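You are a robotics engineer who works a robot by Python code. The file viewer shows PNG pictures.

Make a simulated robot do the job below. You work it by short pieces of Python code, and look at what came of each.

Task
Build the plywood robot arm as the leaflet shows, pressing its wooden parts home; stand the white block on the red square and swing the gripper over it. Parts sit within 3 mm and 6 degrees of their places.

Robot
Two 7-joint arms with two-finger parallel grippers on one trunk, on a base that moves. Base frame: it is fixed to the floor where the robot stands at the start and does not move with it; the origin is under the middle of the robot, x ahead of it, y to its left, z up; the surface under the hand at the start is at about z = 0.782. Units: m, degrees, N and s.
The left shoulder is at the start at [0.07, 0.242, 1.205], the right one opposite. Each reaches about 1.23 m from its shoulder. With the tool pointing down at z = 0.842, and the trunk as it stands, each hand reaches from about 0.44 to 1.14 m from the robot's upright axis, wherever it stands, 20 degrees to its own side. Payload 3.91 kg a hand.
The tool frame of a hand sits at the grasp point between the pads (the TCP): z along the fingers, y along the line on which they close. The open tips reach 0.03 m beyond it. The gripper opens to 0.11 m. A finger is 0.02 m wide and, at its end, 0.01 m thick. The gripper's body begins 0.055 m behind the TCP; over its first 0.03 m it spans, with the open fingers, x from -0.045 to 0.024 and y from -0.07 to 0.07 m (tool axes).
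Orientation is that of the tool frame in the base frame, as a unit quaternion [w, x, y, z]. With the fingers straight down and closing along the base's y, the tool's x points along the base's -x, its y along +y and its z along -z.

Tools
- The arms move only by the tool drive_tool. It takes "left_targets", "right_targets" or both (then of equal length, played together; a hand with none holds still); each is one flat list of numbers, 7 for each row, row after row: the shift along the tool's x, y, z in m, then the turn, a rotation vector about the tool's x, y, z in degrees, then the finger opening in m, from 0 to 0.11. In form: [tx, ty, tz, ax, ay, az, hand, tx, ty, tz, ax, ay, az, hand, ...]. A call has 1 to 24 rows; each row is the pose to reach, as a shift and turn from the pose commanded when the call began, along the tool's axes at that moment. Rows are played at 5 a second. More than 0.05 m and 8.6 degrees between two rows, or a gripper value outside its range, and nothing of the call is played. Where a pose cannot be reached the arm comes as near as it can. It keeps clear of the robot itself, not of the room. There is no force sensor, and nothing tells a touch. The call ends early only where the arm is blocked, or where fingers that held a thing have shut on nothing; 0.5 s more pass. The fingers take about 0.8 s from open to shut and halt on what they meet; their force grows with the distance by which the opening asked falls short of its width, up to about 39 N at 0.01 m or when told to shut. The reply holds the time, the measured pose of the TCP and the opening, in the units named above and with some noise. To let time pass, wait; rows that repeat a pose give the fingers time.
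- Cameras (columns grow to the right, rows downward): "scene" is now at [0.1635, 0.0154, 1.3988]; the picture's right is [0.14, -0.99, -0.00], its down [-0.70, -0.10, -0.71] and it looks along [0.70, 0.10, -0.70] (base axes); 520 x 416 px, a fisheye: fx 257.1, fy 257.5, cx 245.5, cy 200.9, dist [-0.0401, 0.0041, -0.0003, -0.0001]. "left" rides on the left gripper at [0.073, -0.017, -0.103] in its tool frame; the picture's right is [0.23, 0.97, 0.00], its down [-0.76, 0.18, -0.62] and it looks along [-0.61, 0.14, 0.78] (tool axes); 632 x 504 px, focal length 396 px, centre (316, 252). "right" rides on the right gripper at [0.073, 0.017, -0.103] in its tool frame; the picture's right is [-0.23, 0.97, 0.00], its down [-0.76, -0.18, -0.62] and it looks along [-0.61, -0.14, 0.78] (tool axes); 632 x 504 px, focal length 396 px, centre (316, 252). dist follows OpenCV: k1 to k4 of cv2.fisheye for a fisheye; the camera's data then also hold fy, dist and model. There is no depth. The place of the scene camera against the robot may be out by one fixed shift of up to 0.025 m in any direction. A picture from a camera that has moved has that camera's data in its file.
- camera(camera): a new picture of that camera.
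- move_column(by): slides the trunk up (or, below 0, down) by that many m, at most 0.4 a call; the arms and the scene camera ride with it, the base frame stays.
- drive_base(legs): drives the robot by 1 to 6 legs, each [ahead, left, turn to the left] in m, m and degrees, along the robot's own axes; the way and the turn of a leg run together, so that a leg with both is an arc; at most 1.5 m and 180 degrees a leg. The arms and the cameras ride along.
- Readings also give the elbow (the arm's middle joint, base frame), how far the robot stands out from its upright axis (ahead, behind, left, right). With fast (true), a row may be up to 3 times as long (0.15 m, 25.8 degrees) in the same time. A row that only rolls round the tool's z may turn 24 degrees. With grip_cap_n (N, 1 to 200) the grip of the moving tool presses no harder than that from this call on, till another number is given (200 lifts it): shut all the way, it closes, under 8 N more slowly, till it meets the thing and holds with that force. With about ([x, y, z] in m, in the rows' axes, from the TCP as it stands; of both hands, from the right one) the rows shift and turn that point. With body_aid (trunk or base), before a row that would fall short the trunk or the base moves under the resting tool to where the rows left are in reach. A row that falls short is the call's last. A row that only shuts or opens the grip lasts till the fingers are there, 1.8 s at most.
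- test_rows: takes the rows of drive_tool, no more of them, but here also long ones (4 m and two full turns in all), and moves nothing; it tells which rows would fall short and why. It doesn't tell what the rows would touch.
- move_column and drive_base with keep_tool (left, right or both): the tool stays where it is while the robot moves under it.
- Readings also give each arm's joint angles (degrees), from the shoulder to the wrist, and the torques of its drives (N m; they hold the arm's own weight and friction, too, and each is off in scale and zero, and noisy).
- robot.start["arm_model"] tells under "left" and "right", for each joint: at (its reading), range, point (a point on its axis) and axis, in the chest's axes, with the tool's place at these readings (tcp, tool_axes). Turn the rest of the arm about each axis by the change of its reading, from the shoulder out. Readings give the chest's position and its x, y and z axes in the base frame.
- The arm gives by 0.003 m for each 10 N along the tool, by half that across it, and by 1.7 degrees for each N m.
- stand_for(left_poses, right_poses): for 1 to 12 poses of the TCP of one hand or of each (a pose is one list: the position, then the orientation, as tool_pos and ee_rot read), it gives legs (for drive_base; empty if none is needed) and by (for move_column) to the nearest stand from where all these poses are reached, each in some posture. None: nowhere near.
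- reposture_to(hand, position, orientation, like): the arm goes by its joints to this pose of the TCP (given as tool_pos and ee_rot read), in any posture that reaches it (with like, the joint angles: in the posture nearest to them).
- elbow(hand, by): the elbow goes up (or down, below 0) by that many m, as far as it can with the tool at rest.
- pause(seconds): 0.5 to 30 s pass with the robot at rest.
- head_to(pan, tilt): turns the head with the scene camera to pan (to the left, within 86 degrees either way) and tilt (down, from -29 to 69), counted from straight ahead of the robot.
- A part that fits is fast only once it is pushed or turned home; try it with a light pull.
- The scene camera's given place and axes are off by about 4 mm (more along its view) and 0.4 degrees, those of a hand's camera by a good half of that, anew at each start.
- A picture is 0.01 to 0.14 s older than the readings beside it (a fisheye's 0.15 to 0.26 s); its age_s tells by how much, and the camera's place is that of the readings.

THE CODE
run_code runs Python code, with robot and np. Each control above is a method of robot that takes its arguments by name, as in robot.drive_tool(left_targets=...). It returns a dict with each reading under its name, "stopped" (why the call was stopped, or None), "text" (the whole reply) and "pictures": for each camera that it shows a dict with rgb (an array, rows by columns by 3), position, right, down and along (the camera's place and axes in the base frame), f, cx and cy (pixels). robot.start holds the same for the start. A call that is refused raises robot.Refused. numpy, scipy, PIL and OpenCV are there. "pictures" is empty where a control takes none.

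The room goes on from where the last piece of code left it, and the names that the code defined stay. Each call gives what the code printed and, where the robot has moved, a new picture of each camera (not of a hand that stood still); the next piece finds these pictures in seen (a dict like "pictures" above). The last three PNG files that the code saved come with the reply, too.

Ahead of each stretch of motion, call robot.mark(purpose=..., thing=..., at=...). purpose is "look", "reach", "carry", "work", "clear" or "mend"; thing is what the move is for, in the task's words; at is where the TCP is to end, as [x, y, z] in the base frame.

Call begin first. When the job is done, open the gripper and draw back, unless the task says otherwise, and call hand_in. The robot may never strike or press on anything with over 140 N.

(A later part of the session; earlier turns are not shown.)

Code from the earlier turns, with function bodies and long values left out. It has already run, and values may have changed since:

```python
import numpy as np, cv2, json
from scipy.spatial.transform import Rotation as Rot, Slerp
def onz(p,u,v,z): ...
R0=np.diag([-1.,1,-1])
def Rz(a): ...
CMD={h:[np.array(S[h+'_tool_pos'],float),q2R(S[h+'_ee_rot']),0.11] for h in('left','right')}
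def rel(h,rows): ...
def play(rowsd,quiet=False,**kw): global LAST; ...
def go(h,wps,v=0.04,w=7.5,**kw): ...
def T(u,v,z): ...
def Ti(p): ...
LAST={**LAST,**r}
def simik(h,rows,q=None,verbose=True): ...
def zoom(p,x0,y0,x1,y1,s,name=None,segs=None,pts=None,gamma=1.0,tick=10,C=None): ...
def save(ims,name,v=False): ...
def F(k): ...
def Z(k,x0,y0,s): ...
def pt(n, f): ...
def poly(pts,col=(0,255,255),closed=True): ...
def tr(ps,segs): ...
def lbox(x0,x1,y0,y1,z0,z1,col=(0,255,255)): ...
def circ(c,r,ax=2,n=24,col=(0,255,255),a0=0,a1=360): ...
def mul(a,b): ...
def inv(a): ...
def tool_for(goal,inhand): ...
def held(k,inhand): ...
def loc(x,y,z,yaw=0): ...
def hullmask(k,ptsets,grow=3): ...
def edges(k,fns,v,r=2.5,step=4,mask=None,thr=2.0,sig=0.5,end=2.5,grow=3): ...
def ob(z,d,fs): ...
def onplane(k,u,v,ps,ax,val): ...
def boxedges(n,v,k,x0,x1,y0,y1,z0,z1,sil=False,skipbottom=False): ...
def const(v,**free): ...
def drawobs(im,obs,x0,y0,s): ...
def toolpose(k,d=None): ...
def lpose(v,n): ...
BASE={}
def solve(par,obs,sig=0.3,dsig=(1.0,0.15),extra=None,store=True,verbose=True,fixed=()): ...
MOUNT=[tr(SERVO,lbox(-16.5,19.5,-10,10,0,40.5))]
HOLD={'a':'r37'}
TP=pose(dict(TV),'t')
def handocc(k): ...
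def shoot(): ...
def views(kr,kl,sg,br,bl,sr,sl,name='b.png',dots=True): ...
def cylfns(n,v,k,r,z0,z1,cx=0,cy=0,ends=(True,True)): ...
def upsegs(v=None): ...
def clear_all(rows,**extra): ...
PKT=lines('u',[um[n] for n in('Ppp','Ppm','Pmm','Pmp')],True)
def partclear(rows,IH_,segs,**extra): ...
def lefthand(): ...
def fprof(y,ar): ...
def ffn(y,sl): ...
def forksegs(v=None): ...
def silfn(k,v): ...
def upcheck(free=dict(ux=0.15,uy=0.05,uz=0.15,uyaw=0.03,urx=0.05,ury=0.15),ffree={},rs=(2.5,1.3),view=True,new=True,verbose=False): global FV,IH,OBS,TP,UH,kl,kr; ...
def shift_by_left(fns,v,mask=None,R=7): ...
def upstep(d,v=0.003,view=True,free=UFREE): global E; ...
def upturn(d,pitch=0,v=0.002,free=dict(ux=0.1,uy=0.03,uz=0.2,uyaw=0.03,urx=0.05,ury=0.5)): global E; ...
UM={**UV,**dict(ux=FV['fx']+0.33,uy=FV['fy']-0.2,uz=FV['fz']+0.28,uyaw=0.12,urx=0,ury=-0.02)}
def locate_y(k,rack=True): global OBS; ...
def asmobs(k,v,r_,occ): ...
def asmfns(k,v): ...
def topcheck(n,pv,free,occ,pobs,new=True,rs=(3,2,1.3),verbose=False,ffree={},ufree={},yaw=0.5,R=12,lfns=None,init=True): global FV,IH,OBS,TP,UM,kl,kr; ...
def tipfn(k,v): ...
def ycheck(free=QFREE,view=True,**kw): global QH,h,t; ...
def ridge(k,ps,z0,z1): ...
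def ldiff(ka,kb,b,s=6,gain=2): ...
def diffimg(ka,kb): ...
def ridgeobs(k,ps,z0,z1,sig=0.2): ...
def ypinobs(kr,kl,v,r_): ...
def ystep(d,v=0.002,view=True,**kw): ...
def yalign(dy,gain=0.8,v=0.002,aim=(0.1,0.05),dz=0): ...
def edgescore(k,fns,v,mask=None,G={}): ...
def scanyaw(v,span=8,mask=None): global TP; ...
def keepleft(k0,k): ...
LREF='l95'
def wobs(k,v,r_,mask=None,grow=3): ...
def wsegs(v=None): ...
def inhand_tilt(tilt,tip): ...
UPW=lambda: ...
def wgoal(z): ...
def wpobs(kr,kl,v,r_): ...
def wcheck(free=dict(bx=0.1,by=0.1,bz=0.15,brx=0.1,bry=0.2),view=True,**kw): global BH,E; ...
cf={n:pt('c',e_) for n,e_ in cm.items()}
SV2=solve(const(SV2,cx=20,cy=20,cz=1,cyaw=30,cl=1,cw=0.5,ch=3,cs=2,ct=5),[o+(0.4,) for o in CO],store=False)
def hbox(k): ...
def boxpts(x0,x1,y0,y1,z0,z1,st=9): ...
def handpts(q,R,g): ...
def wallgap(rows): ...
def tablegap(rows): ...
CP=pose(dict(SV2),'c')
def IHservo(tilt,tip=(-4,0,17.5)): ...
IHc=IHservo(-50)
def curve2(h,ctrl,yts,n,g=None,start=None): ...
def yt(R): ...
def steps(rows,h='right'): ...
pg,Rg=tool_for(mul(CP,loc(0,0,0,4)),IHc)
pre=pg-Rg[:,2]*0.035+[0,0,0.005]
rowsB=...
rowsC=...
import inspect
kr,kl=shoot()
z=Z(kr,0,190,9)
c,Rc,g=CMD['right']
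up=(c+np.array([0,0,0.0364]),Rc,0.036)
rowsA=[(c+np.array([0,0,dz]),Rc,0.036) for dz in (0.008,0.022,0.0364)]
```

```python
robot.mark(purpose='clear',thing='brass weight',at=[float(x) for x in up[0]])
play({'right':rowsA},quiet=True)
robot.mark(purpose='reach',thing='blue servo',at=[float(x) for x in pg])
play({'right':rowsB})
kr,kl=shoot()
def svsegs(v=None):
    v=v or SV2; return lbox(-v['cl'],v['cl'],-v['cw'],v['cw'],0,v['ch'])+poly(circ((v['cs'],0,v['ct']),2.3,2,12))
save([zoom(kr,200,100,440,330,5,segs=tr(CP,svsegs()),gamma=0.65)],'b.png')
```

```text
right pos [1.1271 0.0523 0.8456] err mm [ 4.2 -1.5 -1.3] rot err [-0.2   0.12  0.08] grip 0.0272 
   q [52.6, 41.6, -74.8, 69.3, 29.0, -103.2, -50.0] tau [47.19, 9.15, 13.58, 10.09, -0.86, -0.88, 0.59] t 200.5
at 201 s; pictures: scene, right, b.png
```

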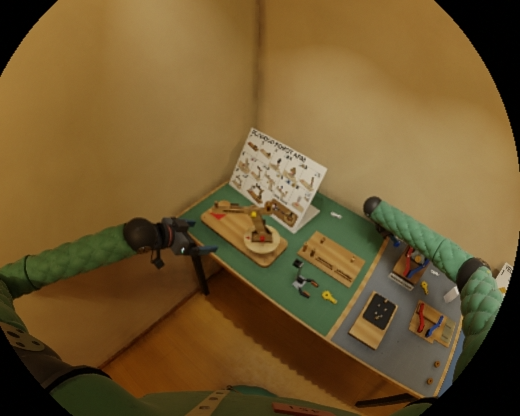

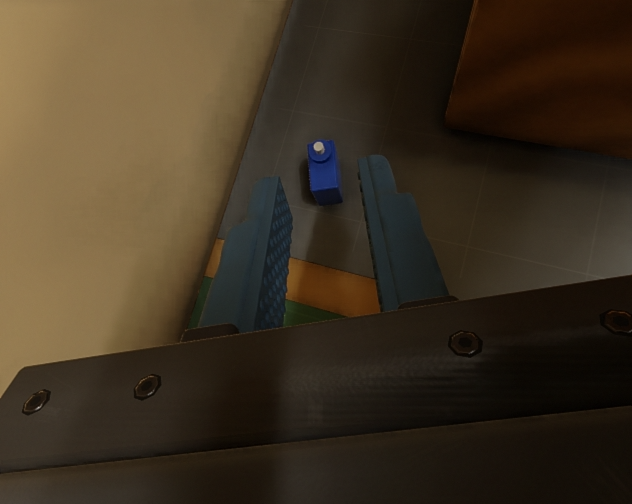

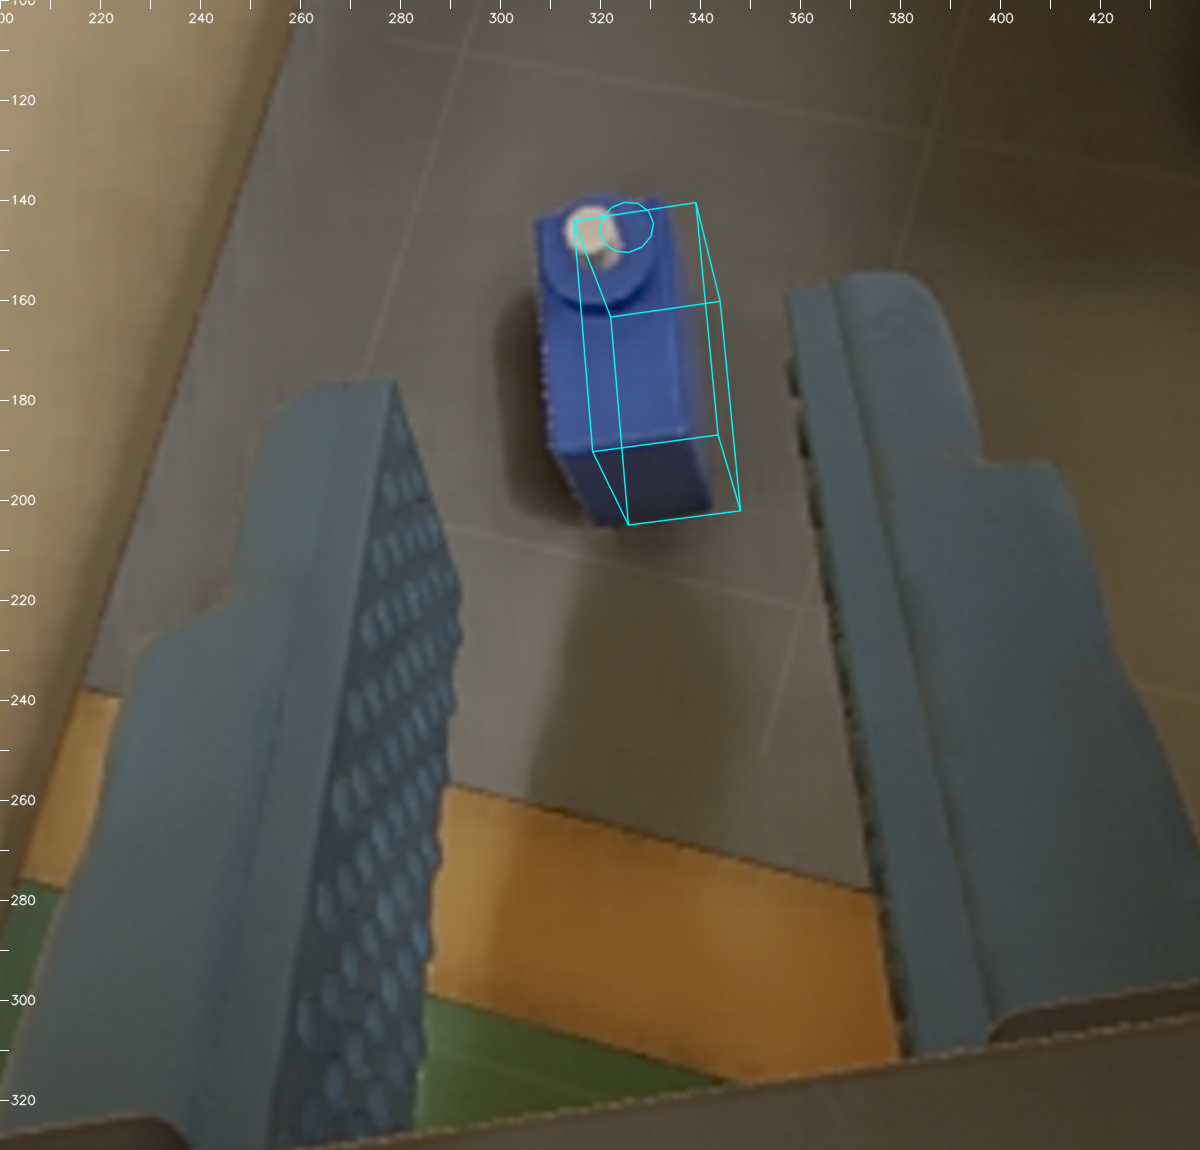

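```python
HOLD.clear()
save([zoom(kr,290,125,360,215,14,gamma=0.6)],'b.png')
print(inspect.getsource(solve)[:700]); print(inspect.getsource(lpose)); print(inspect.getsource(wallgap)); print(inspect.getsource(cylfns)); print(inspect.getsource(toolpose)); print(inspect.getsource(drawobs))
```

```text
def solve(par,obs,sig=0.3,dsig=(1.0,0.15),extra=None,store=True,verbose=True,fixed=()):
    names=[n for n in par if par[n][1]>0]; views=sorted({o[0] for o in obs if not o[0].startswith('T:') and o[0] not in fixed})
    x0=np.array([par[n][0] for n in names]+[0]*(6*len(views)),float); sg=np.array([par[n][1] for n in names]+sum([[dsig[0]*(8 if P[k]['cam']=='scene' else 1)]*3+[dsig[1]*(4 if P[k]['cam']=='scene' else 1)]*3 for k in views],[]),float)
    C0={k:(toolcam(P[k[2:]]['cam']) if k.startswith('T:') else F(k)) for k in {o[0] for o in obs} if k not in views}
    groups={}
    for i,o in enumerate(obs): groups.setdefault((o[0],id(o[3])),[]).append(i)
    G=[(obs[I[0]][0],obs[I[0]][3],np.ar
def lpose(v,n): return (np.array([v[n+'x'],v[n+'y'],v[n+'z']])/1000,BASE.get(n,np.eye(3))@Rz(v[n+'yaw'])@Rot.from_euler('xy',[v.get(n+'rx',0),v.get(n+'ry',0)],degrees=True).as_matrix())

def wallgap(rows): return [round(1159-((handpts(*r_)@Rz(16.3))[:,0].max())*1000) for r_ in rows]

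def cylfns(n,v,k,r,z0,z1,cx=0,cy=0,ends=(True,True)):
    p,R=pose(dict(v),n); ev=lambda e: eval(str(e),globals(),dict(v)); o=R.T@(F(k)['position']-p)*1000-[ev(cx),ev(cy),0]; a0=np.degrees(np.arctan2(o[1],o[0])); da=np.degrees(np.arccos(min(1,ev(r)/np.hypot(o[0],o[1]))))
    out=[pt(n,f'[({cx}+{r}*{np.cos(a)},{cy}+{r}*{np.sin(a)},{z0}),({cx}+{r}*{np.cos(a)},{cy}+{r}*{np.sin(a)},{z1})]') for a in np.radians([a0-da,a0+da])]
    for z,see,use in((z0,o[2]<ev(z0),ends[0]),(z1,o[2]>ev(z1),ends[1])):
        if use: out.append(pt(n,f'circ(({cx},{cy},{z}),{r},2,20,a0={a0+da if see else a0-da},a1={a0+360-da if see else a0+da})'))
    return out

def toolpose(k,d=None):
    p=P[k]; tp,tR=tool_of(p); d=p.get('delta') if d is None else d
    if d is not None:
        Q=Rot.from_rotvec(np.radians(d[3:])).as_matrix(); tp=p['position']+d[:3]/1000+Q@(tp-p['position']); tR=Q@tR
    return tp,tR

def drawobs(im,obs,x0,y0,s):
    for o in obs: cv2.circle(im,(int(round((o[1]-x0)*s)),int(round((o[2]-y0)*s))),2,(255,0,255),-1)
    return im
at 201 s; pictures: b.png
```

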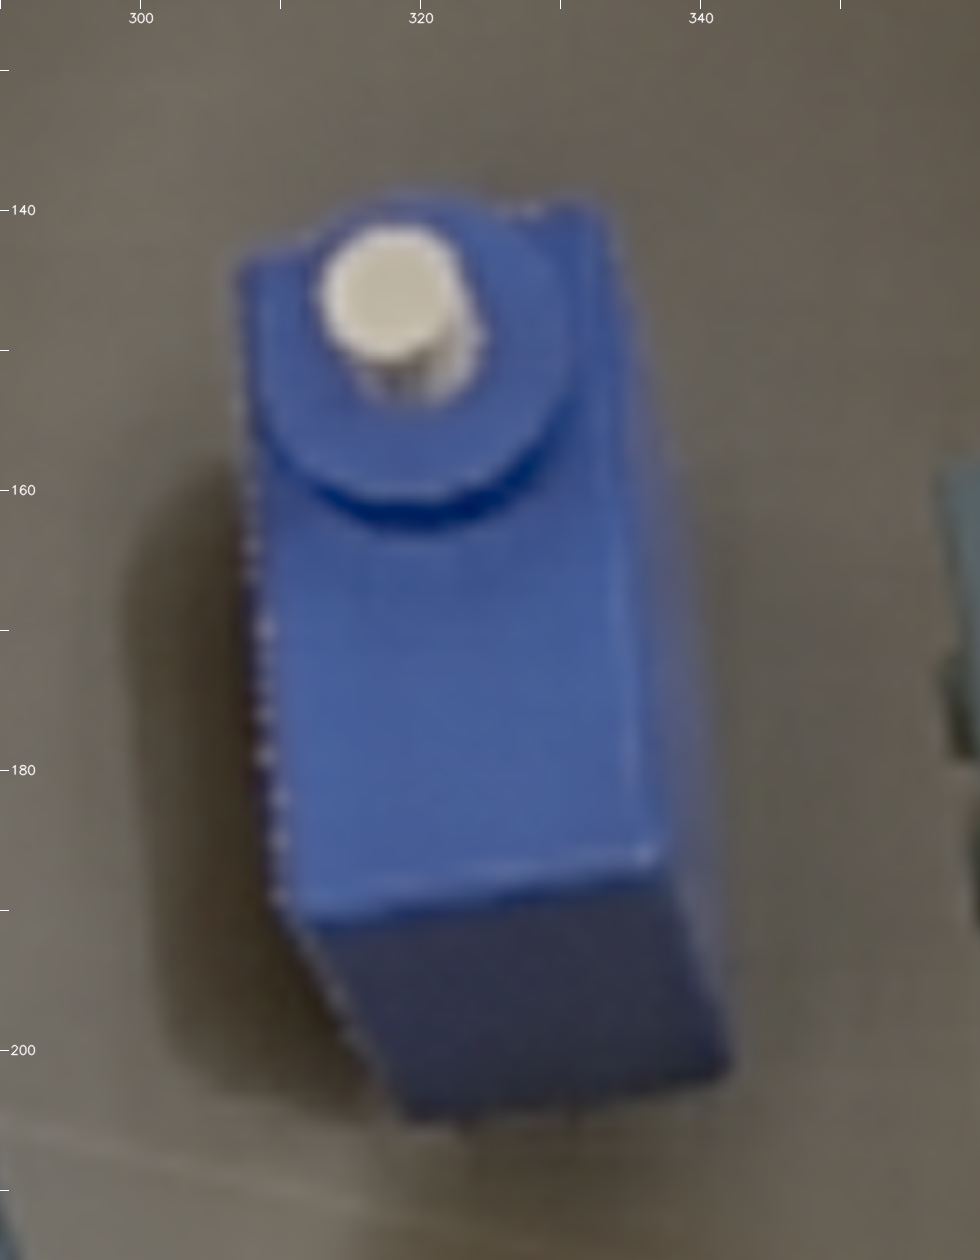

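```python
z=Z(kr,290,125,14)
o=ob(z,{'tpp':(230,255),'tpm':(608,190),'tmp':(278,928),'tmm':(672,868),'bmp':(400,1125),'bmm':(738,1078),'sh':(390,292)},cf)
v0=dict(SV2,cl=11.25,cw=6.0,ch=22.5,cz=782.5)
v=solve(const(v0,cx=5,cy=5,cz=1.0,cyaw=5,cl=0.3,cw=0.2,ch=1,cs=0.5,ct=1.5),o,sig=0.5,fixed=(kr,))
v.update(cr=2.3,cb=5.2,cbz=26.5)
def svfns(v,k,sil=False): return boxedges('c',v,k,'-cl','cl','-cw','cw',0,'ch',sil=sil)
SH=pt('c','circ((cs,0,ct),cr,2,20)')
for r_ in (1.5,1.0):
    oe=edges(kr,svfns(v,kr)+[SH],dict(v),r=r_,step=2,end=2,thr=6,sig=0.4)
    v=solve(const(v,cx=5,cy=5,cz=0.5,cyaw=5,cl=0.3,cw=0.2,ch=0.7,cs=0.5,ct=1,cr=0.3),o+oe,sig=0.5,fixed=(kr,))
SV3=v; CP=lpose(v,'c'); KC0=kr; OC0=o+oe
save([drawobs(zoom(kr,290,125,360,215,10,segs=tr(CP,svsegs(v)),gamma=0.6),oe,290,125,10)],'b.png')
# wall line on the table
for uv in ((259,100),(217,237),(290,2)): print(Ti(onz(F(kr),*uv,0.7825)))
print(Ti(CP[0]))
pg2,Rg2=tool_for(CP,IHc); print(pg2,yt(Rg2),wallgap([(pg2,Rg2,0.028)]),wallgap([(pg2,Rz(4)@Rg2,0.028)]),wallgap([(*toolpose(kr),0.028)]))
```

```text
cx=1155.59±0.36, cy=20.39±0.29, cz=782.52±0.96, cyaw=-53.11±0.46, cl=11.32±0.14, cw=6.10±0.10, ch=21.63±0.57, cs=5.53±0.41, ct=28.89±0.90 | n 7 rms px 0.25
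cx=1155.41±0.17, cy=20.63±0.14, cz=782.52±0.49, cyaw=-53.35±0.17, cl=11.13±0.06, cw=6.01±0.03, ch=22.20±0.21, cs=5.50±0.23, ct=29.54±0.47, cr=2.03±0.05 | n 138 rms px 0.41
  large: 3 [(39, 'r113', 335.7, 152.8, [1.4]), (40, 'r113', 335.6, 150.8, [1.5]), (41, 'r113', 335.2, 148.8, [1.3])]
cx=1155.37±0.17, cy=20.67±0.14, cz=782.51±0.49, cyaw=-53.37±0.17, cl=11.09±0.06, cw=6.01±0.03, ch=22.27±0.21, cs=5.55±0.23, ct=29.52±0.47, cr=2.06±0.05 | n 129 rms px 0.32
[ 1.1637 -0.3411  0.7825]
[ 1.1627 -0.2645  0.7825]
[ 1.1639 -0.401   0.7825]
[ 1.1147 -0.3044  0.7825]
[1.144  0.0359 0.8193] [126.6266 -50.       0.    ] [7] [10] [22]
at 201 s; pictures: b.png
```

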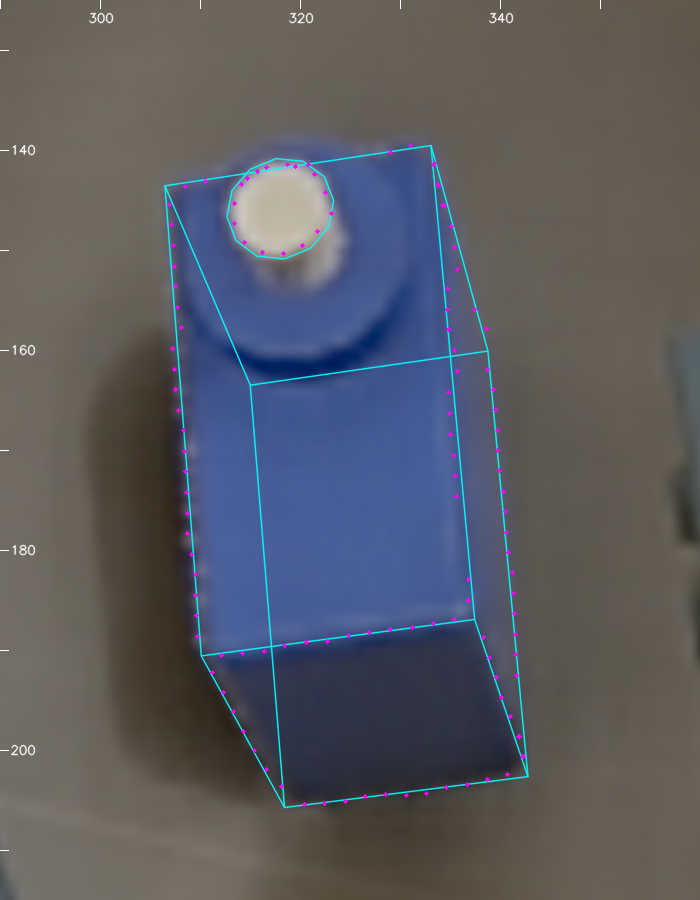

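```python
CPg=(CP[0],Rz(2.5)@CP[1])
pg,Rg=tool_for(CPg,IHc)
print(pg-CMD['right'][0], (toolpose(kr)[0]-CMD['right'][0])*1000)
bias=(toolpose(kr)[0]-CMD['right'][0])*np.array([0.6,0.6,0.3])
go('right',[(pg-bias,Rg,0.028)],v=0.012)
kr,kl=shoot()
def svfit(k,v,free=dict(cx=5,cy=5,cz=2,cyaw=1),rs=(4,2,1.2),verbose=True):
    for r_ in rs:
        oe=edges(k,svfns(v,k)+[SH],dict(v),r=r_,step=2,end=2,thr=6,sig=0.4,grow=2)
        v=solve(const(v,**free),oe,sig=0.5,fixed=(k,),verbose=verbose and r_==rs[-1])
    return v,oe
v,oe=svfit(kr,SV3)
tp,tR=toolpose(kr); E=mul(inv(mul((tp,tR@R0),IHc)),lpose(v,'c')); print('servo rel wanted',np.round(E[0]*1000,2),np.round(Rot.from_matrix(E[1]).as_rotvec(degrees=True),2))
save([drawobs(zoom(kr,250,125,400,265,7,segs=tr(lpose(v,'c'),svsegs(v)),gamma=0.6),oe,250,125,7)],'b.png')
```

```text
[ 0.0205 -0.0184 -0.0276] [ 4.1091 -1.2485 -1.2147]
right pos [1.142  0.0348 0.821 ] err mm [ 1.1 -1.3  1.3] rot err [0.01 0.15 0.29] grip 0.0272 
   q [51.4, 41.2, -74.5, 65.8, 28.7, -100.4, -49.8] tau [46.68, 9.55, 13.7, 9.06, -0.72, -0.92, 0.58] t 202.4
cx=1156.18±0.09, cy=18.77±0.06, cz=781.77±0.29, cyaw=-52.29±0.18 | n 119 rms px 0.48
servo rel wanted [ 2.47  1.12 -0.57] [ 0.07 -0.02 -1.61]
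at 202 s; pictures: scene, right, b.png
```

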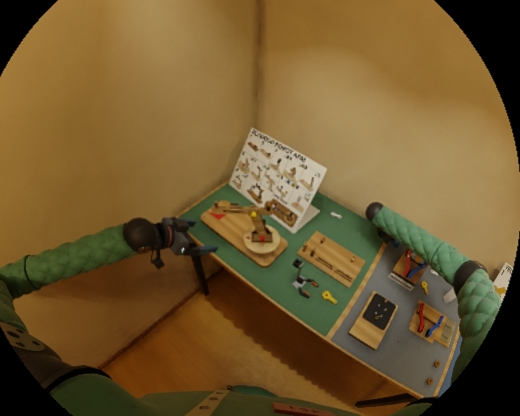

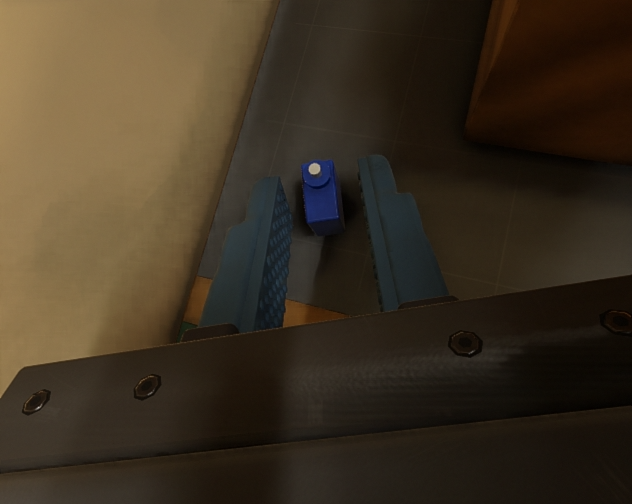

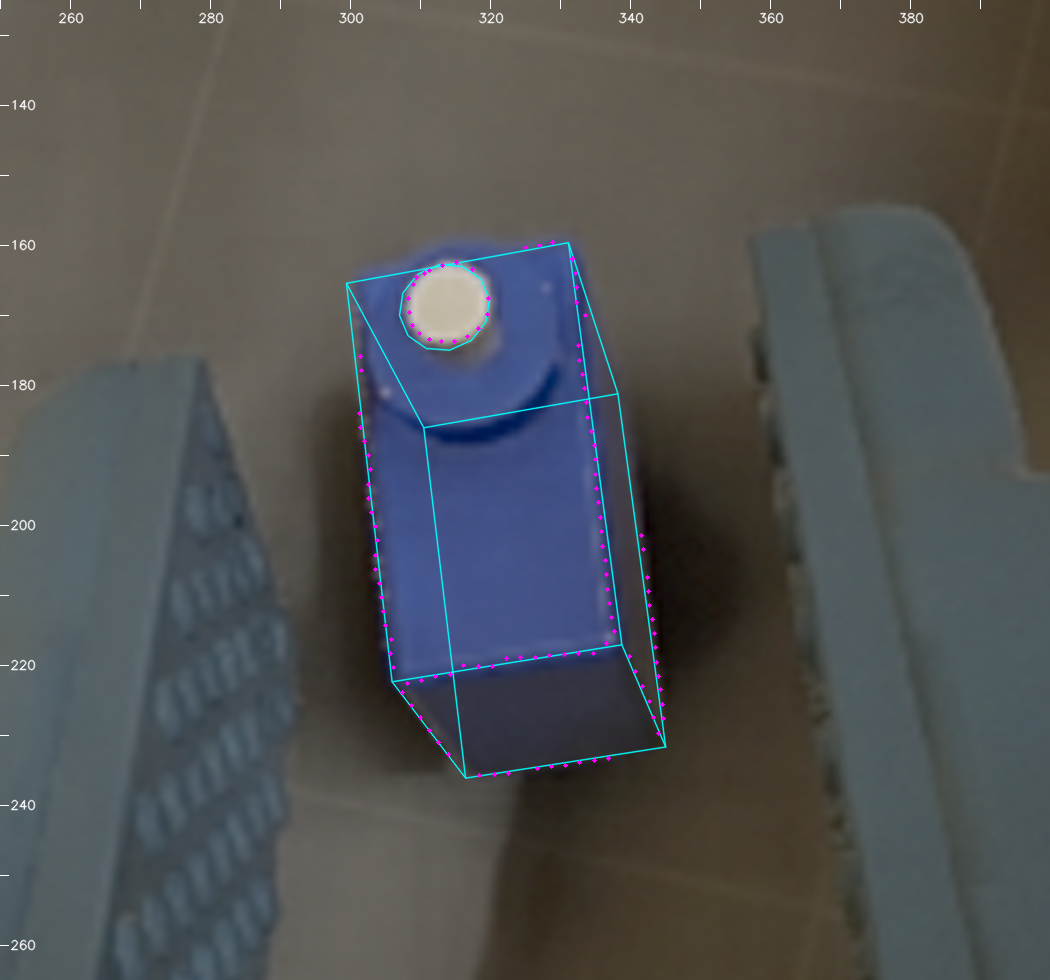

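```python
KC1=kr; OC1=oe
c,Rc,g=CMD['right']; d=CP[1]@np.array([3.2,0.9,-0.2])/1000
play({'right':[(c+d,Rc,0.022),(c+d,Rc,0.0)]},grip_cap_n=25)
kr,kl=shoot()
v2,oe=svfit(kr,v,free=dict(cx=5,cy=5,cz=2,cyaw=2),rs=(4,2.5,1.2))
tp,tR=toolpose(kr); E=mul(inv(mul((tp,tR@R0),IHc)),lpose(v2,'c')); print('servo rel wanted',np.round(E[0]*1000,2),np.round(Rot.from_matrix(E[1]).as_rotvec(degrees=True),2))
save([drawobs(zoom(kr,250,125,400,265,7,segs=tr(lpose(v2,'c'),svsegs(v2)),gamma=0.6),oe,250,125,7)],'b.png')
```

```text
right pos [1.1441 0.0348 0.8211] err mm [0.5 0.7 1.6] rot err [ 0.14 -0.02 -0.17] grip 0.0113 
   q [52.1, 41.3, -75.7, 65.5, 29.7, -100.1, -49.1] tau [45.32, 9.19, 12.97, 8.93, -0.91, -0.8, 0.75] t 203.7
cx=1154.03±0.15, cy=19.98±0.10, cz=783.93±0.44, cyaw=-47.05±0.42 | n 35 rms px 0.33
servo rel wanted [-1.63 -0.32  2.12] [-0.08 -0.11  4.02]
at 204 s; pictures: scene, right, b.png
```

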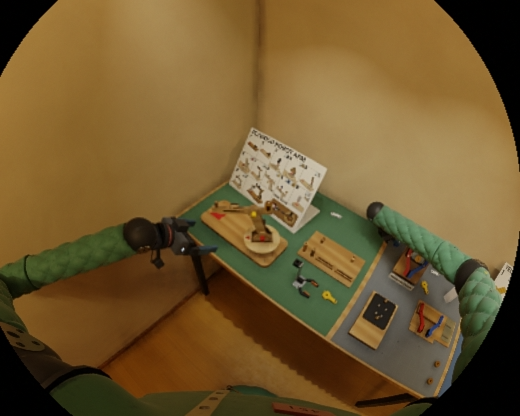

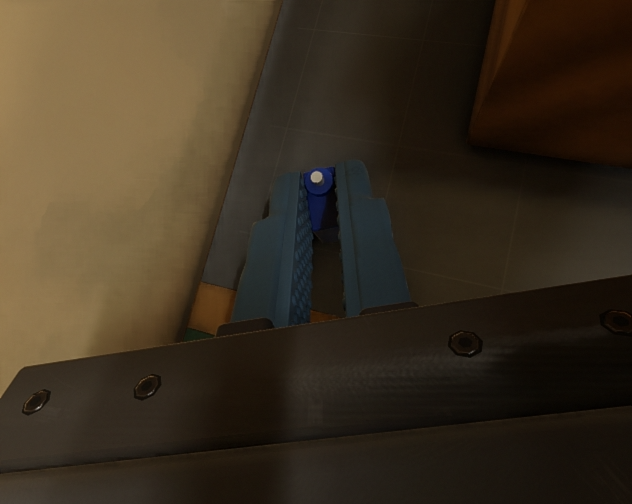

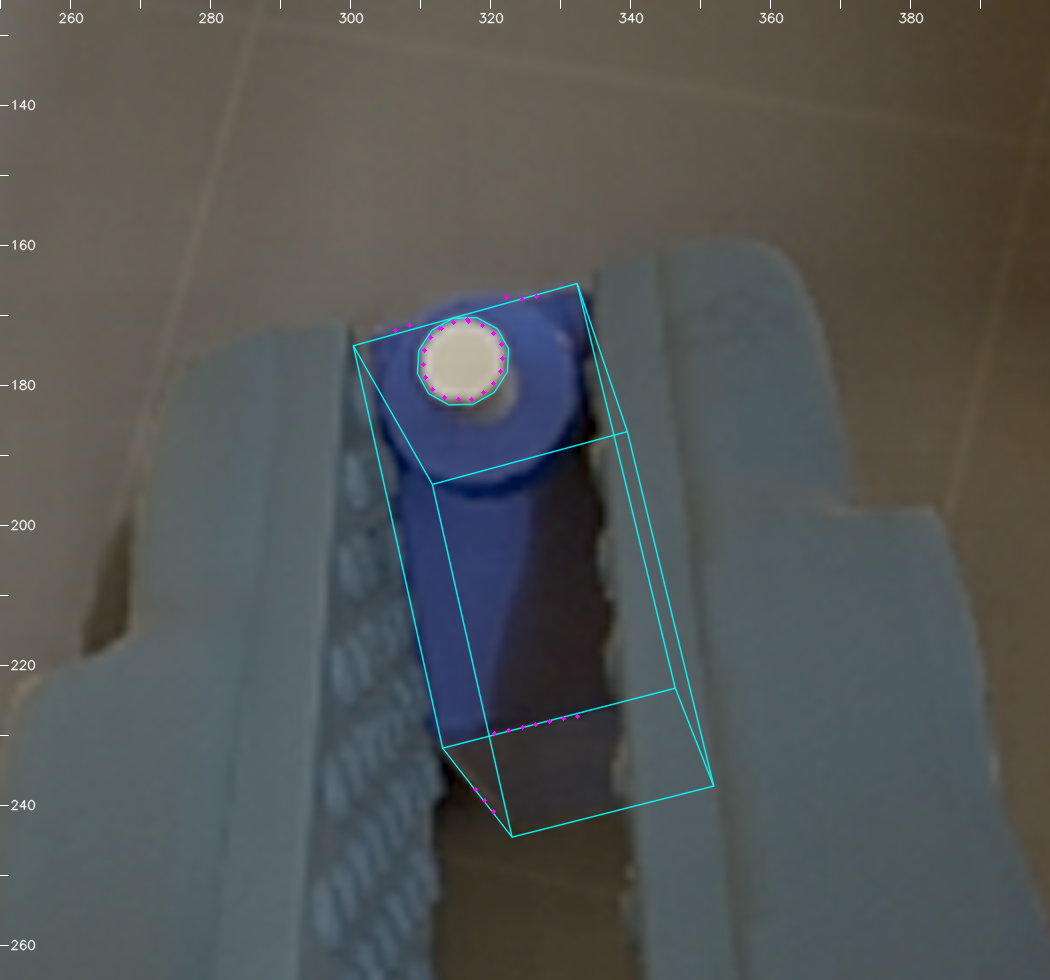

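```python
KC2=kr
print([ (np.round(Ti(r[0]),3).tolist(),np.round(yt(r[1])).tolist()) for r in rowsC])
BASE['c']=IHc[1]
IH=mul(IHc,loc(-1.3,0,0.3))
def sgoal(z,dx=0,dy=0): return mul(UPW(),loc(UM['pc']+dx,dy,z))
ph,Rh=tool_for(sgoal(23.2+12),IH); print(ph,Ti(ph),yt(Rh))
c,Rc,g=CMD['right']
print(Ti(c),yt(Rc))
```

```text
[([1.078, -0.26, 0.875], [124.0, -45.0, 0.0]), ([1.063, -0.253, 0.901], [118.0, -40.0, -0.0]), ([1.047, -0.243, 0.926], [111.0, -36.0, 0.0]), ([1.029, -0.231, 0.949], [105.0, -32.0, -0.0]), ([1.012, -0.216, 0.97], [98.0, -28.0, 0.0]), ([0.993, -0.2, 0.989], [92.0, -25.0, 0.0]), ([0.974, -0.181, 1.007], [85.0, -22.0, -0.0]), ([0.955, -0.161, 1.023], [79.0, -20.0, 0.0]), ([0.935, -0.139, 1.038], [73.0, -18.0, -0.0]), ([0.916, -0.117, 1.051], [66.0, -17.0, -0.0]), ([0.896, -0.093, 1.062], [60.0, -16.0, -0.0]), ([0.876, -0.068, 1.072], [54.0, -15.0, 0.0]), ([0.857, -0.043, 1.081], [47.0, -15.0, 0.0]), ([0.838, -0.018, 1.087], [41.0, -15.0, -0.0]), ([0.819, 0.008, 1.092], [35.0, -16.0, 0.0]), ([0.801, 0.033, 1.096], [28.0, -17.0, 0.0]), ([0.784, 0.058, 1.098], [22.0, -18.0, -0.0]), ([0.767, 0.082, 1.099], [16.0, -20.0, 0.0]), ([0.751, 0.105, 1.098], [10.0, -22.0, 0.0]), ([0.736, 0.128, 1.096], [3.0, -25.0, 0.0]), ([0.723, 0.149, 1.092], [-3.0, -28.0, 0.0]), ([0.71, 0.168, 1.087], [-9.0, -32.0, 0.0]), ([0.699, 0.186, 1.08], [-15.0, -36.0, 0.0]), ([0.69, 0.202, 1.072], [-21.0, -40.0, 0.0]), ([0.682, 0.216, 1.062], [-28.0, -45.0, -0.0]), ([0.675, 0.227, 1.052], [-34.0, -50.0, 0.0])]
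[0.5833 0.4083 1.0565] [0.6745 0.2282 1.0565] [-33.642 -50.02    0.   ]
[ 1.1072 -0.2882  0.8195] [129.1266 -50.       0.    ]
at 204 s; pictures: none, as the robot has not moved
```

```python
c,Rc,g=CMD['right']
s0=(T(1.101,-0.285,0.832),Rc,0.0)
for mid in (20,35,50):
    rowsC=[s0]+curve2('right',[T(1.00,-0.24,1.06),T(0.74,0.13,1.17),ph],[(129.13,-50,0),(46,mid,0),tuple(yt(Rh))],27,0.0,start=s0)
    print(mid); steps(rowsC); out=simik('right',rowsC); print([round(o[0][5]) for o in out])
rowsC=[s0]+curve2('right',[T(1.00,-0.24,1.06),T(0.74,0.13,1.17),ph],[(129.13,-50,0),(46,35,0),tuple(yt(Rh))],27,0.0,start=s0)
clear_all(rowsC,left=lefthand()); print(wallgap(rowsC)); partclear(rowsC,IH,svsegs(SV3))
```

```text
20
mm [14, 28, 29, 29, 30, 30, 31, 31, 32, 32, 33, 33, 33, 33, 32, 32, 31, 31, 30, 29, 28, 27, 25, 24, 22, 21, 20, 19] deg [0.0, 7.9, 7.7, 7.4, 7.2, 7.0, 6.8, 6.7, 6.5, 6.4, 6.3, 6.2, 6.1, 6.1, 6.0, 6.0, 6.1, 6.1, 6.2, 6.3, 6.4, 6.5, 6.7, 6.9, 7.1, 7.3, 7.5, 7.7]
right end q [ 36.  10. -36.  95.  70. -84. 133.] elbow(T) [ 0.6314 -0.3278  0.9883] max elbow v -0.32315557287394486 min elbow z 0.9882649062531607 max err 8.707319904356301e-06
[-102, -105, -108, -111, -113, -113, -114, -114, -115, -114, -115, -115, -115, -115, -114, -115, -115, -115, -114, -113, -111, -109, -106, -103, -99, -95, -90, -84]
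35
mm [14, 28, 29, 29, 30, 30, 31, 31, 32, 32, 33, 33, 33, 33, 32, 32, 31, 31, 30, 29, 28, 27, 25, 24, 22, 21, 20, 19] deg [0.0, 8.6, 8.3, 8.0, 7.7, 7.4, 7.2, 6.9, 6.7, 6.5, 6.3, 6.2, 6.1, 6.1, 6.0, 6.0, 6.1, 6.2, 6.3, 6.4, 6.6, 6.8, 7.0, 7.3, 7.5, 7.8, 8.1, 8.5]
right end q [ 34.   8. -32.  95.  67. -87. 132.] elbow(T) [ 0.6089 -0.3145  0.9758] max elbow v -0.3099461554784326 min elbow z 0.9758321834853562 max err 5.6957378709086545e-06
[-102, -105, -107, -109, -111, -112, -112, -113, -113, -114, -115, -115, -115, -115, -115, -114, -114, -114, -115, -114, -114, -112, -110, -107, -103, -99, -93, -87]
50
mm [14, 28, 29, 29, 30, 30, 31, 31, 32, 32, 33, 33, 33, 33, 32, 32, 31, 31, 30, 29, 28, 27, 25, 24, 22, 21, 20, 19] deg [0.0, 9.4, 9.0, 8.6, 8.2, 7.9, 7.5, 7.2, 6.9, 6.7, 6.5, 6.3, 6.1, 6.1, 6.0, 6.0, 6.1, 6.2, 6.4, 6.6, 6.8, 7.1, 7.4, 7.7, 8.1, 8.5, 8.8, 9.3]
right end q [ 33.   6. -30.  95.  65. -89. 131.] elbow(T) [ 0.595  -0.306   0.9693] max elbow v -0.3012420714444356 min elbow z 0.969323834054919 max err 7.858441453993573e-06
[-102, -104, -106, -107, -108, -108, -108, -108, -108, -108, -108, -109, -111, -113, -115, -115, -114, -114, -114, -115, -115, -114, -112, -109, -106, -101, -96, -89]
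gp [285, 310, 324, 322, 317, 308, 298, 290, 283, 271, 251, 234, 221, 211, 205, 200, 199, 199, 202, 209, 215, 224, 234, 245, 256, 258, 252, 242]
tubes [212, 245, 261, 264, 261, 255, 250, 247, 234, 220, 208, 200, 196, 195, 199, 204, 209, 214, 219, 226, 235, 245, 257, 269, 281, 285, 275, 265]
leaf [189, 185, 183, 185, 192, 202, 206, 206, 195, 184, 171, 161, 154, 151, 151, 155, 162, 170, 180, 190, 199, 207, 214, 220, 222, 220, 217, 208]
disp [44, 41, 46, 60, 75, 91, 109, 128, 149, 172, 196, 221, 246, 272, 301, 330, 357, 381, 404, 428, 450, 472, 489, 504, 514, 505, 487, 466]
mount [351, 358, 366, 374, 381, 382, 366, 349, 329, 307, 283, 260, 239, 218, 197, 176, 149, 121, 96, 75, 59, 48, 43, 45, 53, 45, 32, 22]
left [552, 558, 565, 572, 576, 566, 551, 534, 514, 492, 466, 439, 414, 390, 367, 340, 318, 300, 286, 264, 244, 224, 205, 190, 177, 158, 141, 129]
[16, 21, 30, 41, 53, 62, 74, 88, 105, 124, 143, 163, 182, 201, 219, 234, 248, 260, 270, 278, 284, 289, 293, 298, 302, 308, 315, 325]
part-gp [451, 434, 415, 395, 373, 352, 331, 312, 290, 269, 251, 234, 221, 210, 203, 196, 192, 190, 192, 196, 205, 215, 228, 240, 249, 258, 267, 275]
part-tubes [380, 363, 344, 323, 303, 283, 265, 248, 231, 214, 201, 190, 184, 182, 184, 189, 194, 199, 205, 213, 224, 236, 249, 259, 269, 279, 289, 297]
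part-leaf [431, 414, 394, 371, 347, 323, 298, 273, 249, 226, 204, 185, 169, 157, 150, 149, 154, 163, 175, 190, 206, 220, 233, 244, 254, 263, 269, 272]
part-disp [50, 45, 49, 61, 77, 93, 112, 132, 153, 175, 200, 226, 255, 285, 316, 345, 374, 403, 430, 456, 482, 507, 532, 556, 578, 599, 619, 637]
part-mount [556, 539, 520, 499, 478, 457, 435, 410, 383, 356, 328, 300, 272, 243, 212, 182, 153, 124, 97, 71, 48, 35, 31, 36, 40, 31, 21, 13]
at 204 s; pictures: none, as the robot has not moved
```

```python
rowsC=[s0]+curve2('right',[T(1.00,-0.24,1.06),T(0.74,0.13,1.17),ph],[(129.13,-50,0),(46,25,0),tuple(yt(Rh))],27,0.0,start=s0)
steps(rowsC)
r=robot.test_rows(right_targets=rel('right',rowsC[1::2])); print(r['text'])
print(Ti(np.array(LAST['right_elbow'])))
```

```text
mm [14, 28, 29, 29, 30, 30, 31, 31, 32, 32, 33, 33, 33, 33, 32, 32, 31, 31, 30, 29, 28, 27, 25, 24, 22, 21, 20, 19] deg [0.0, 8.2, 7.9, 7.6, 7.4, 7.1, 6.9, 6.7, 6.6, 6.4, 6.3, 6.2, 6.1, 6.1, 6.0, 6.0, 6.1, 6.1, 6.2, 6.3, 6.5, 6.6, 6.8, 7.0, 7.2, 7.5, 7.7, 8.0]
every row is in reach
[ 0.7821 -0.534   1.1494]
at 204 s; pictures: scene
```

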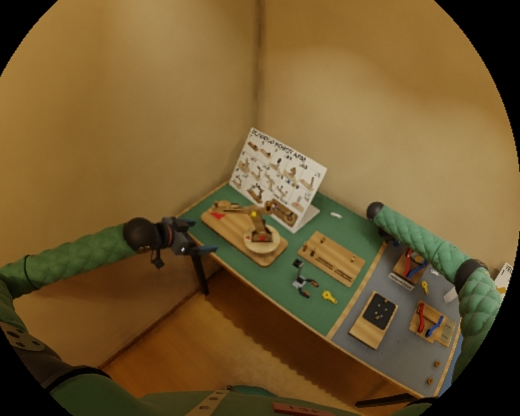

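```python
def resample(start,rows,n,wp=0.046,wa=8.2):
    al=[start]+rows; d=[max(np.linalg.norm(b[0]-a[0])/wp,np.degrees(Rot.from_matrix(a[1].T@b[1]).magnitude())/wa) for a,b in zip(al[:-1],al[1:])]
    cs=np.cumsum(d); return [rows[min(len(rows)-1,int(np.searchsorted(cs,cs[-1]*(i+1)/n-1e-9)))] for i in range(n)]
fine=curve2('right',[T(1.00,-0.24,1.06),T(0.74,0.13,1.17),ph],[(129.13,-50,0),(46,25,0),tuple(yt(Rh))],1500,0.0,start=s0)
rowsC=[s0]+resample(s0,fine,23); steps(rowsC)
robot.mark(purpose='carry',thing='blue servo',at=[float(x) for x in tool_for(sgoal(15),IH)[0]])
play({'right':rowsC})
kr,kl=shoot(); keepleft(LREF,kl)
print(Ti(np.array(LAST['right_elbow'])))
views(kr,kl,tr(held(kr,IH),svsegs(SV3))+tr(UPW(),upsegs()),(220,60,420,280),(300,130,460,290),4,6,dots=False)
```

```text
mm [14, 28, 29, 30, 32, 34, 36, 38, 40, 41, 42, 43, 43, 43, 41, 38, 36, 34, 31, 28, 25, 22, 21, 18] deg [0.0, 8.1, 7.9, 8.0, 7.9, 8.1, 7.9, 8.0, 8.0, 7.9, 8.0, 8.0, 7.9, 8.0, 8.0, 7.9, 8.0, 8.0, 8.0, 8.0, 8.0, 7.9, 8.0, 7.9]
right pos [0.5836 0.4067 1.0556] err mm [ 0.3 -1.6 -0.9] rot err [-0.37 -0.1  -0.07] grip 0.0112 
   q [45.7, 20.9, -52.8, 95.5, 81.6, -69.1, 137.2] tau [46.16, -4.71, 13.58, 15.34, 0.19, 0.34, 0.57] t 209.5
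[ 0.7172 -0.374   1.0652]
at 210 s; pictures: scene, right, b.png
```

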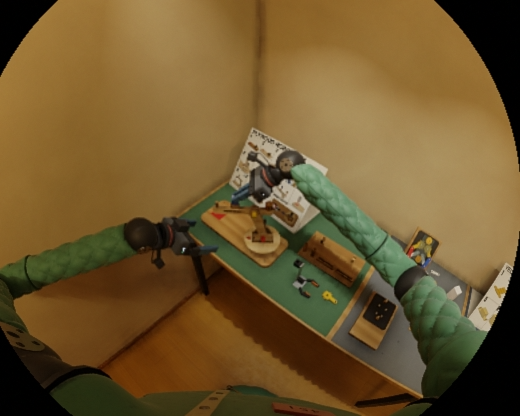

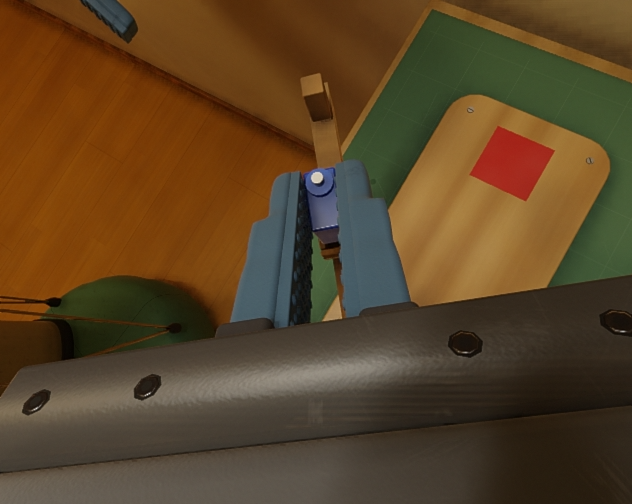

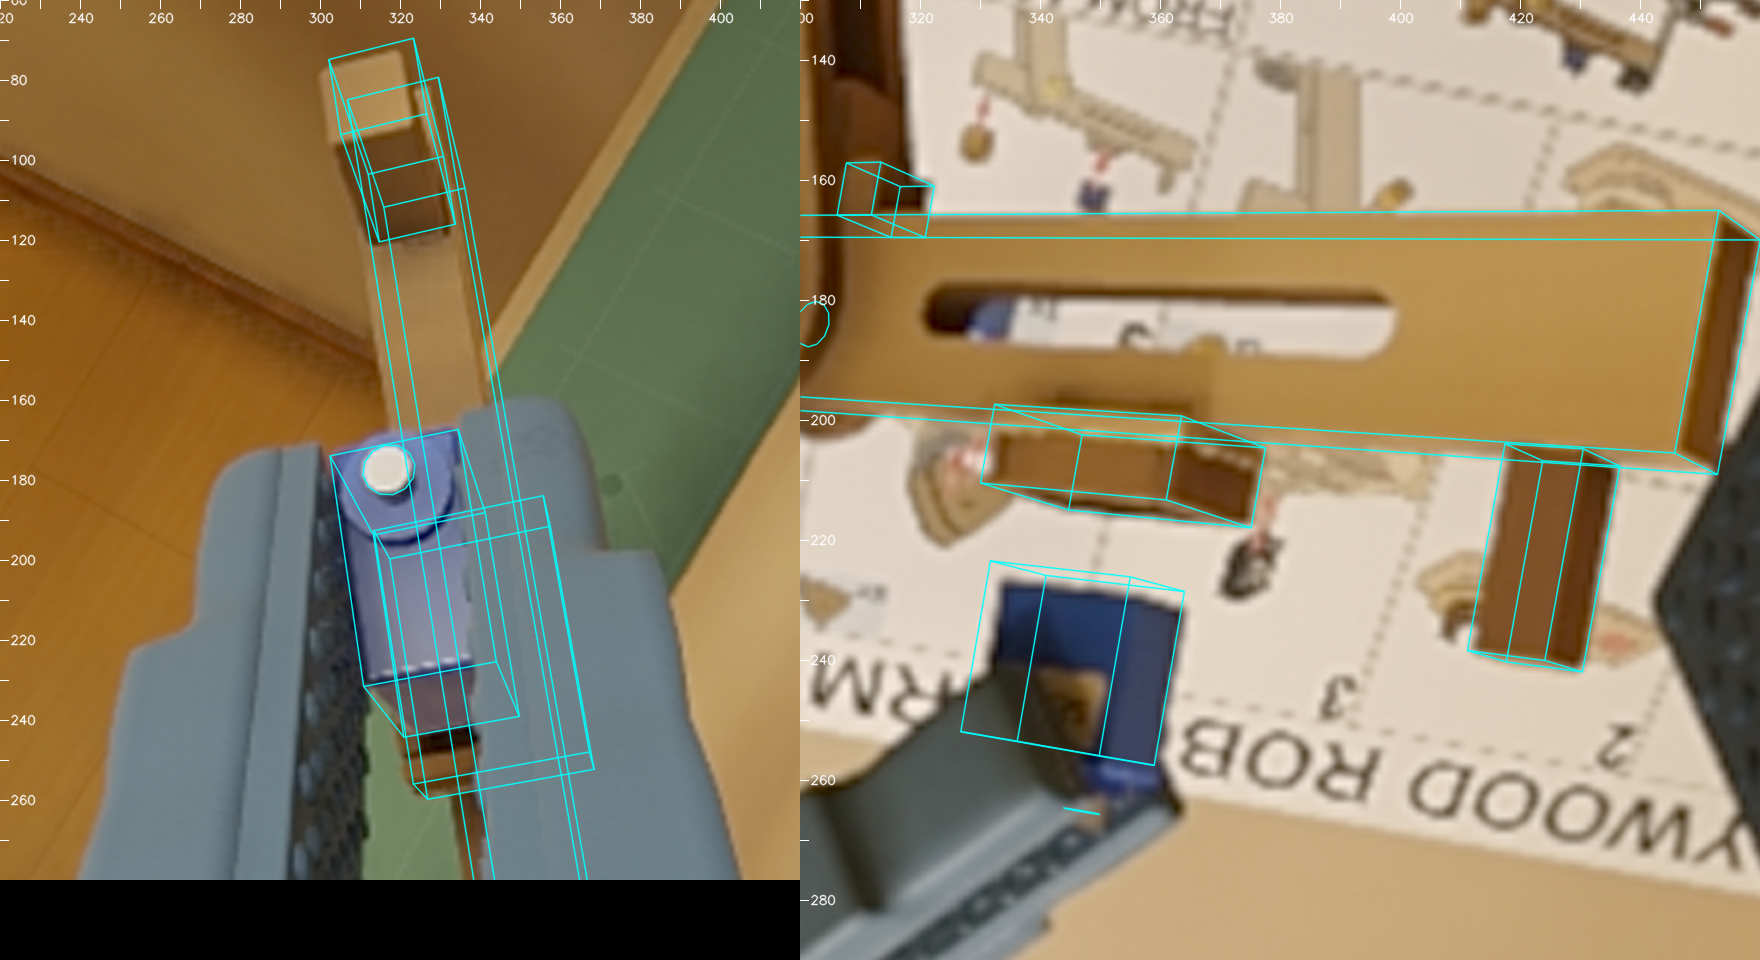

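```python
CH=dict({k:SV3[k] for k in ('cl','cw','ch','cs','ct','cr')},cx=IH[0][0]*1000,cy=0.0,cz=IH[0][2]*1000,cyaw=0.0,crx=0.0,cry=0.0); CH['cr']=1.95
BASE['c']=IHc[1]
def spobs(kr,kl,v,r_):
    o=edges(kr,svfns(v,kr)+[SH],dict(v),r=min(r_,2),step=2,end=2,thr=8,sig=0.35,grow=2)
    hm=handocc(kr); near=[hm[1],hm[3]] if np.linalg.norm(hm[1].mean(0)-F(kl)['position'])<np.linalg.norm(hm[0].mean(0)-F(kl)['position']) else [hm[0],hm[2]]
    return o+edges(kl,boxedges('c',v,kl,'-cl','cl','-cw','cw',0,'ch'),dict(v),r=r_+0.5,step=1.5,end=1.5,thr=8,sig=0.25,mask=hullmask(kl,near,2))
def scheck(free=dict(cx=0.1,cy=0.05,cz=0.1,crx=0.05,cry=0.2,cyaw=0.05),view=True,**kw):
    global CH,E
    CH=topcheck('c',CH,free,[svsegs(SV3)],spobs,**kw); E=mul(inv(sgoal(UM['pz'])),held(kr,IH)); print('servo bottom rel rim centre',np.round(E[0]*1000,2),'rot',np.round(Rot.from_matrix(E[1]).as_rotvec(degrees=True),2))
    inner=poly([(UM['pc']+a*UM['il'],b*UM['iw'],UM['pz']) for a,b in((1,1),(1,-1),(-1,-1),(-1,1),(1,1))])
    if view: views(kr,kl,tr(held(kr,IH),svsegs(SV3))+tr(UPW(),upsegs()+inner),(270,50,390,280),(315,185,395,270),5,13)
scheck(free=dict(cx=1.5,cy=0.3,cz=1.5,crx=0.4,cry=1.5,cyaw=0.4),new=False,verbose=True)
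```

```text
tyaw=146.48±0.08, cx=16.69±0.16, cy=0.54±0.15, cz=-37.36±0.24, cyaw=0.12±0.36, crx=-1.46±0.35, cry=0.60±0.21 | n 337 rms px 0.38
   l116 [-0.47  0.42  0.84 -0.    0.09  0.04]
   r116 [ 1.94  0.77  1.92 -0.12  0.31 -0.  ]
tyaw 146.48 in hand [ 16.69   0.54 -37.36   0.12  -1.46   0.6 ] [ 1.94  0.77  1.92 -0.12  0.31 -0.  ]
servo bottom rel rim centre [-1.    0.58 11.52] rot [-0.92  0.68 -0.37]
at 210 s; pictures: b.png
```

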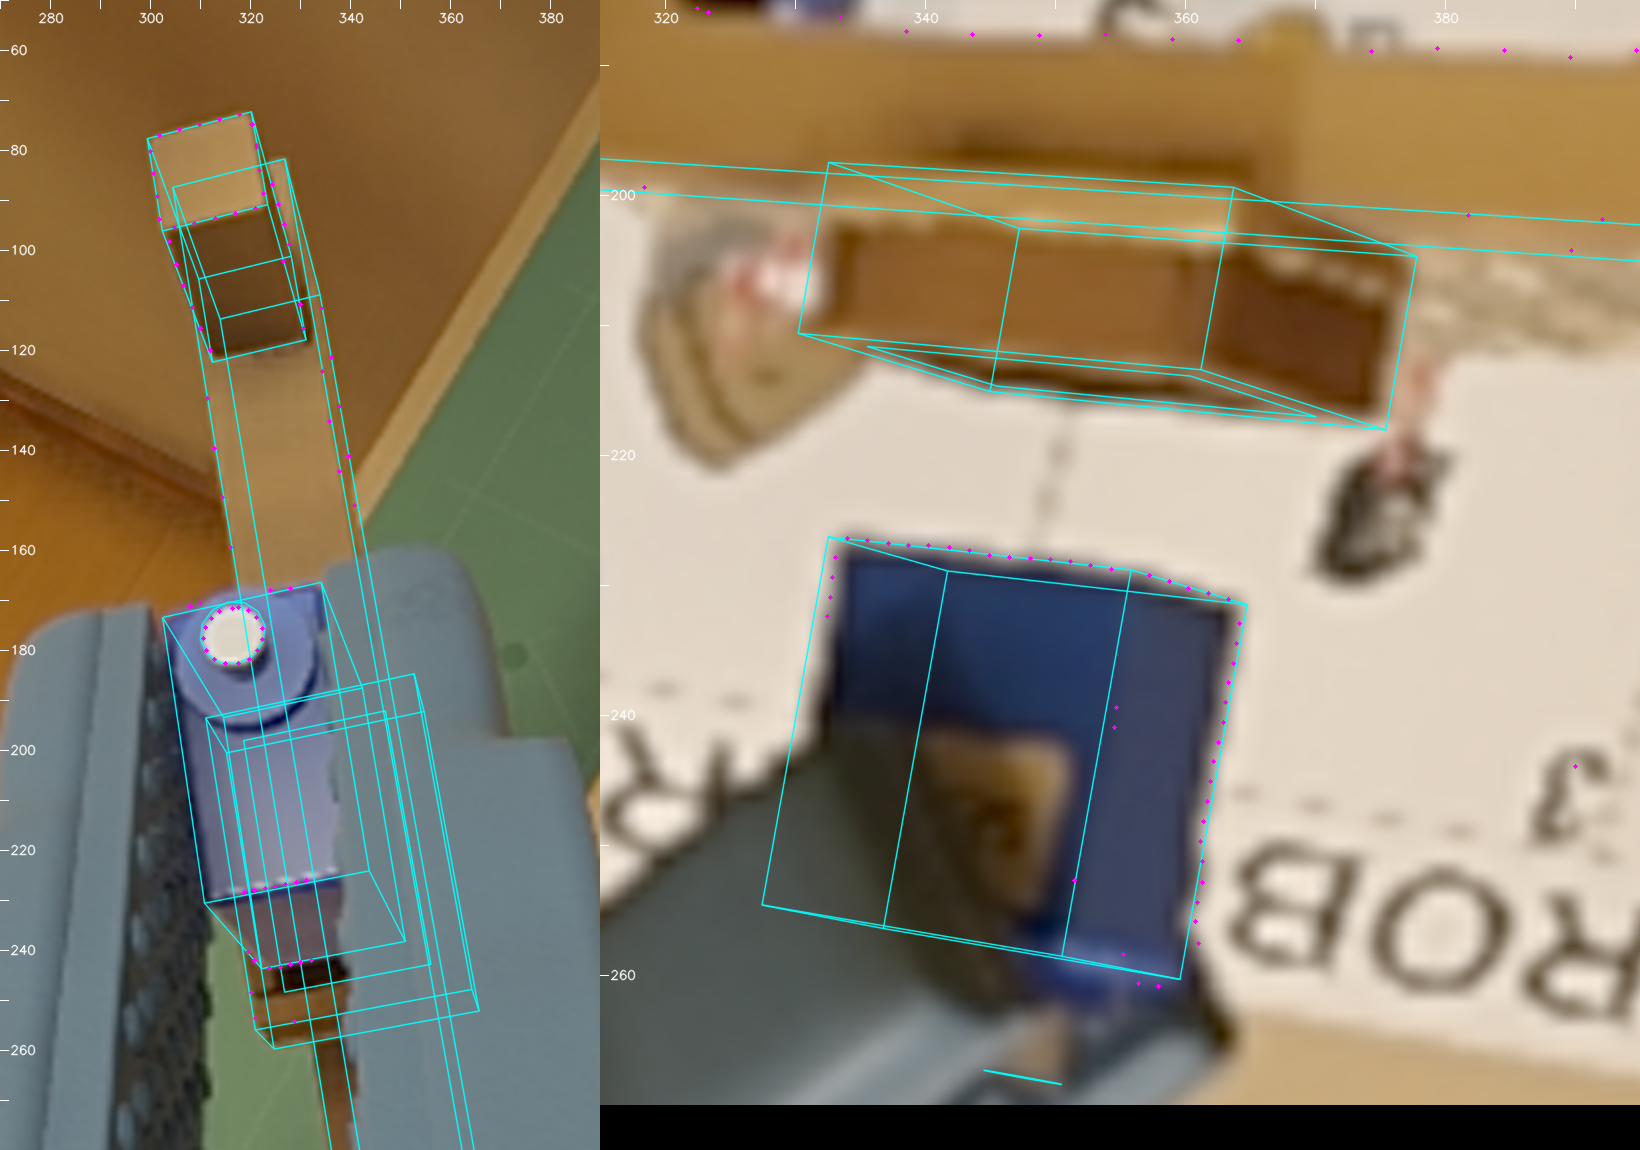

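```python
c,Rc,g=CMD['right']; piv=held(kr,IH)[0]+(c-toolpose(kr)[0])
Q=Rot.from_rotvec(TP[1]@np.radians([0.4,-0.6,0.35])).as_matrix()
p1=piv+Q@(c-piv)+TP[1]@np.array([1.0,-0.55,-9.3])/1000
go('right',[(p1,Q@Rc,None)],v=0.004)
scheck()
```

```text
right pos [0.5829 0.4079 1.0474] err mm [-0.4 -1.5  0.4] rot err [-0.07 -0.32 -0.08] grip 0.0112 
   q [45.1, 20.6, -52.7, 94.7, 82.2, -68.8, 135.8] tau [45.32, -5.5, 13.72, 15.67, 0.29, 0.23, 0.66] t 210.5
tyaw 146.37 in hand [ 16.82   0.53 -37.41   0.12  -1.49   0.52] [ 1.73 -0.98  0.06  0.24  0.69 -0.27]
servo bottom rel rim centre [1.65 1.47 2.08] rot [-0.95 -0.48 -0.08]
at 210 s; pictures: scene, right, b.png
```

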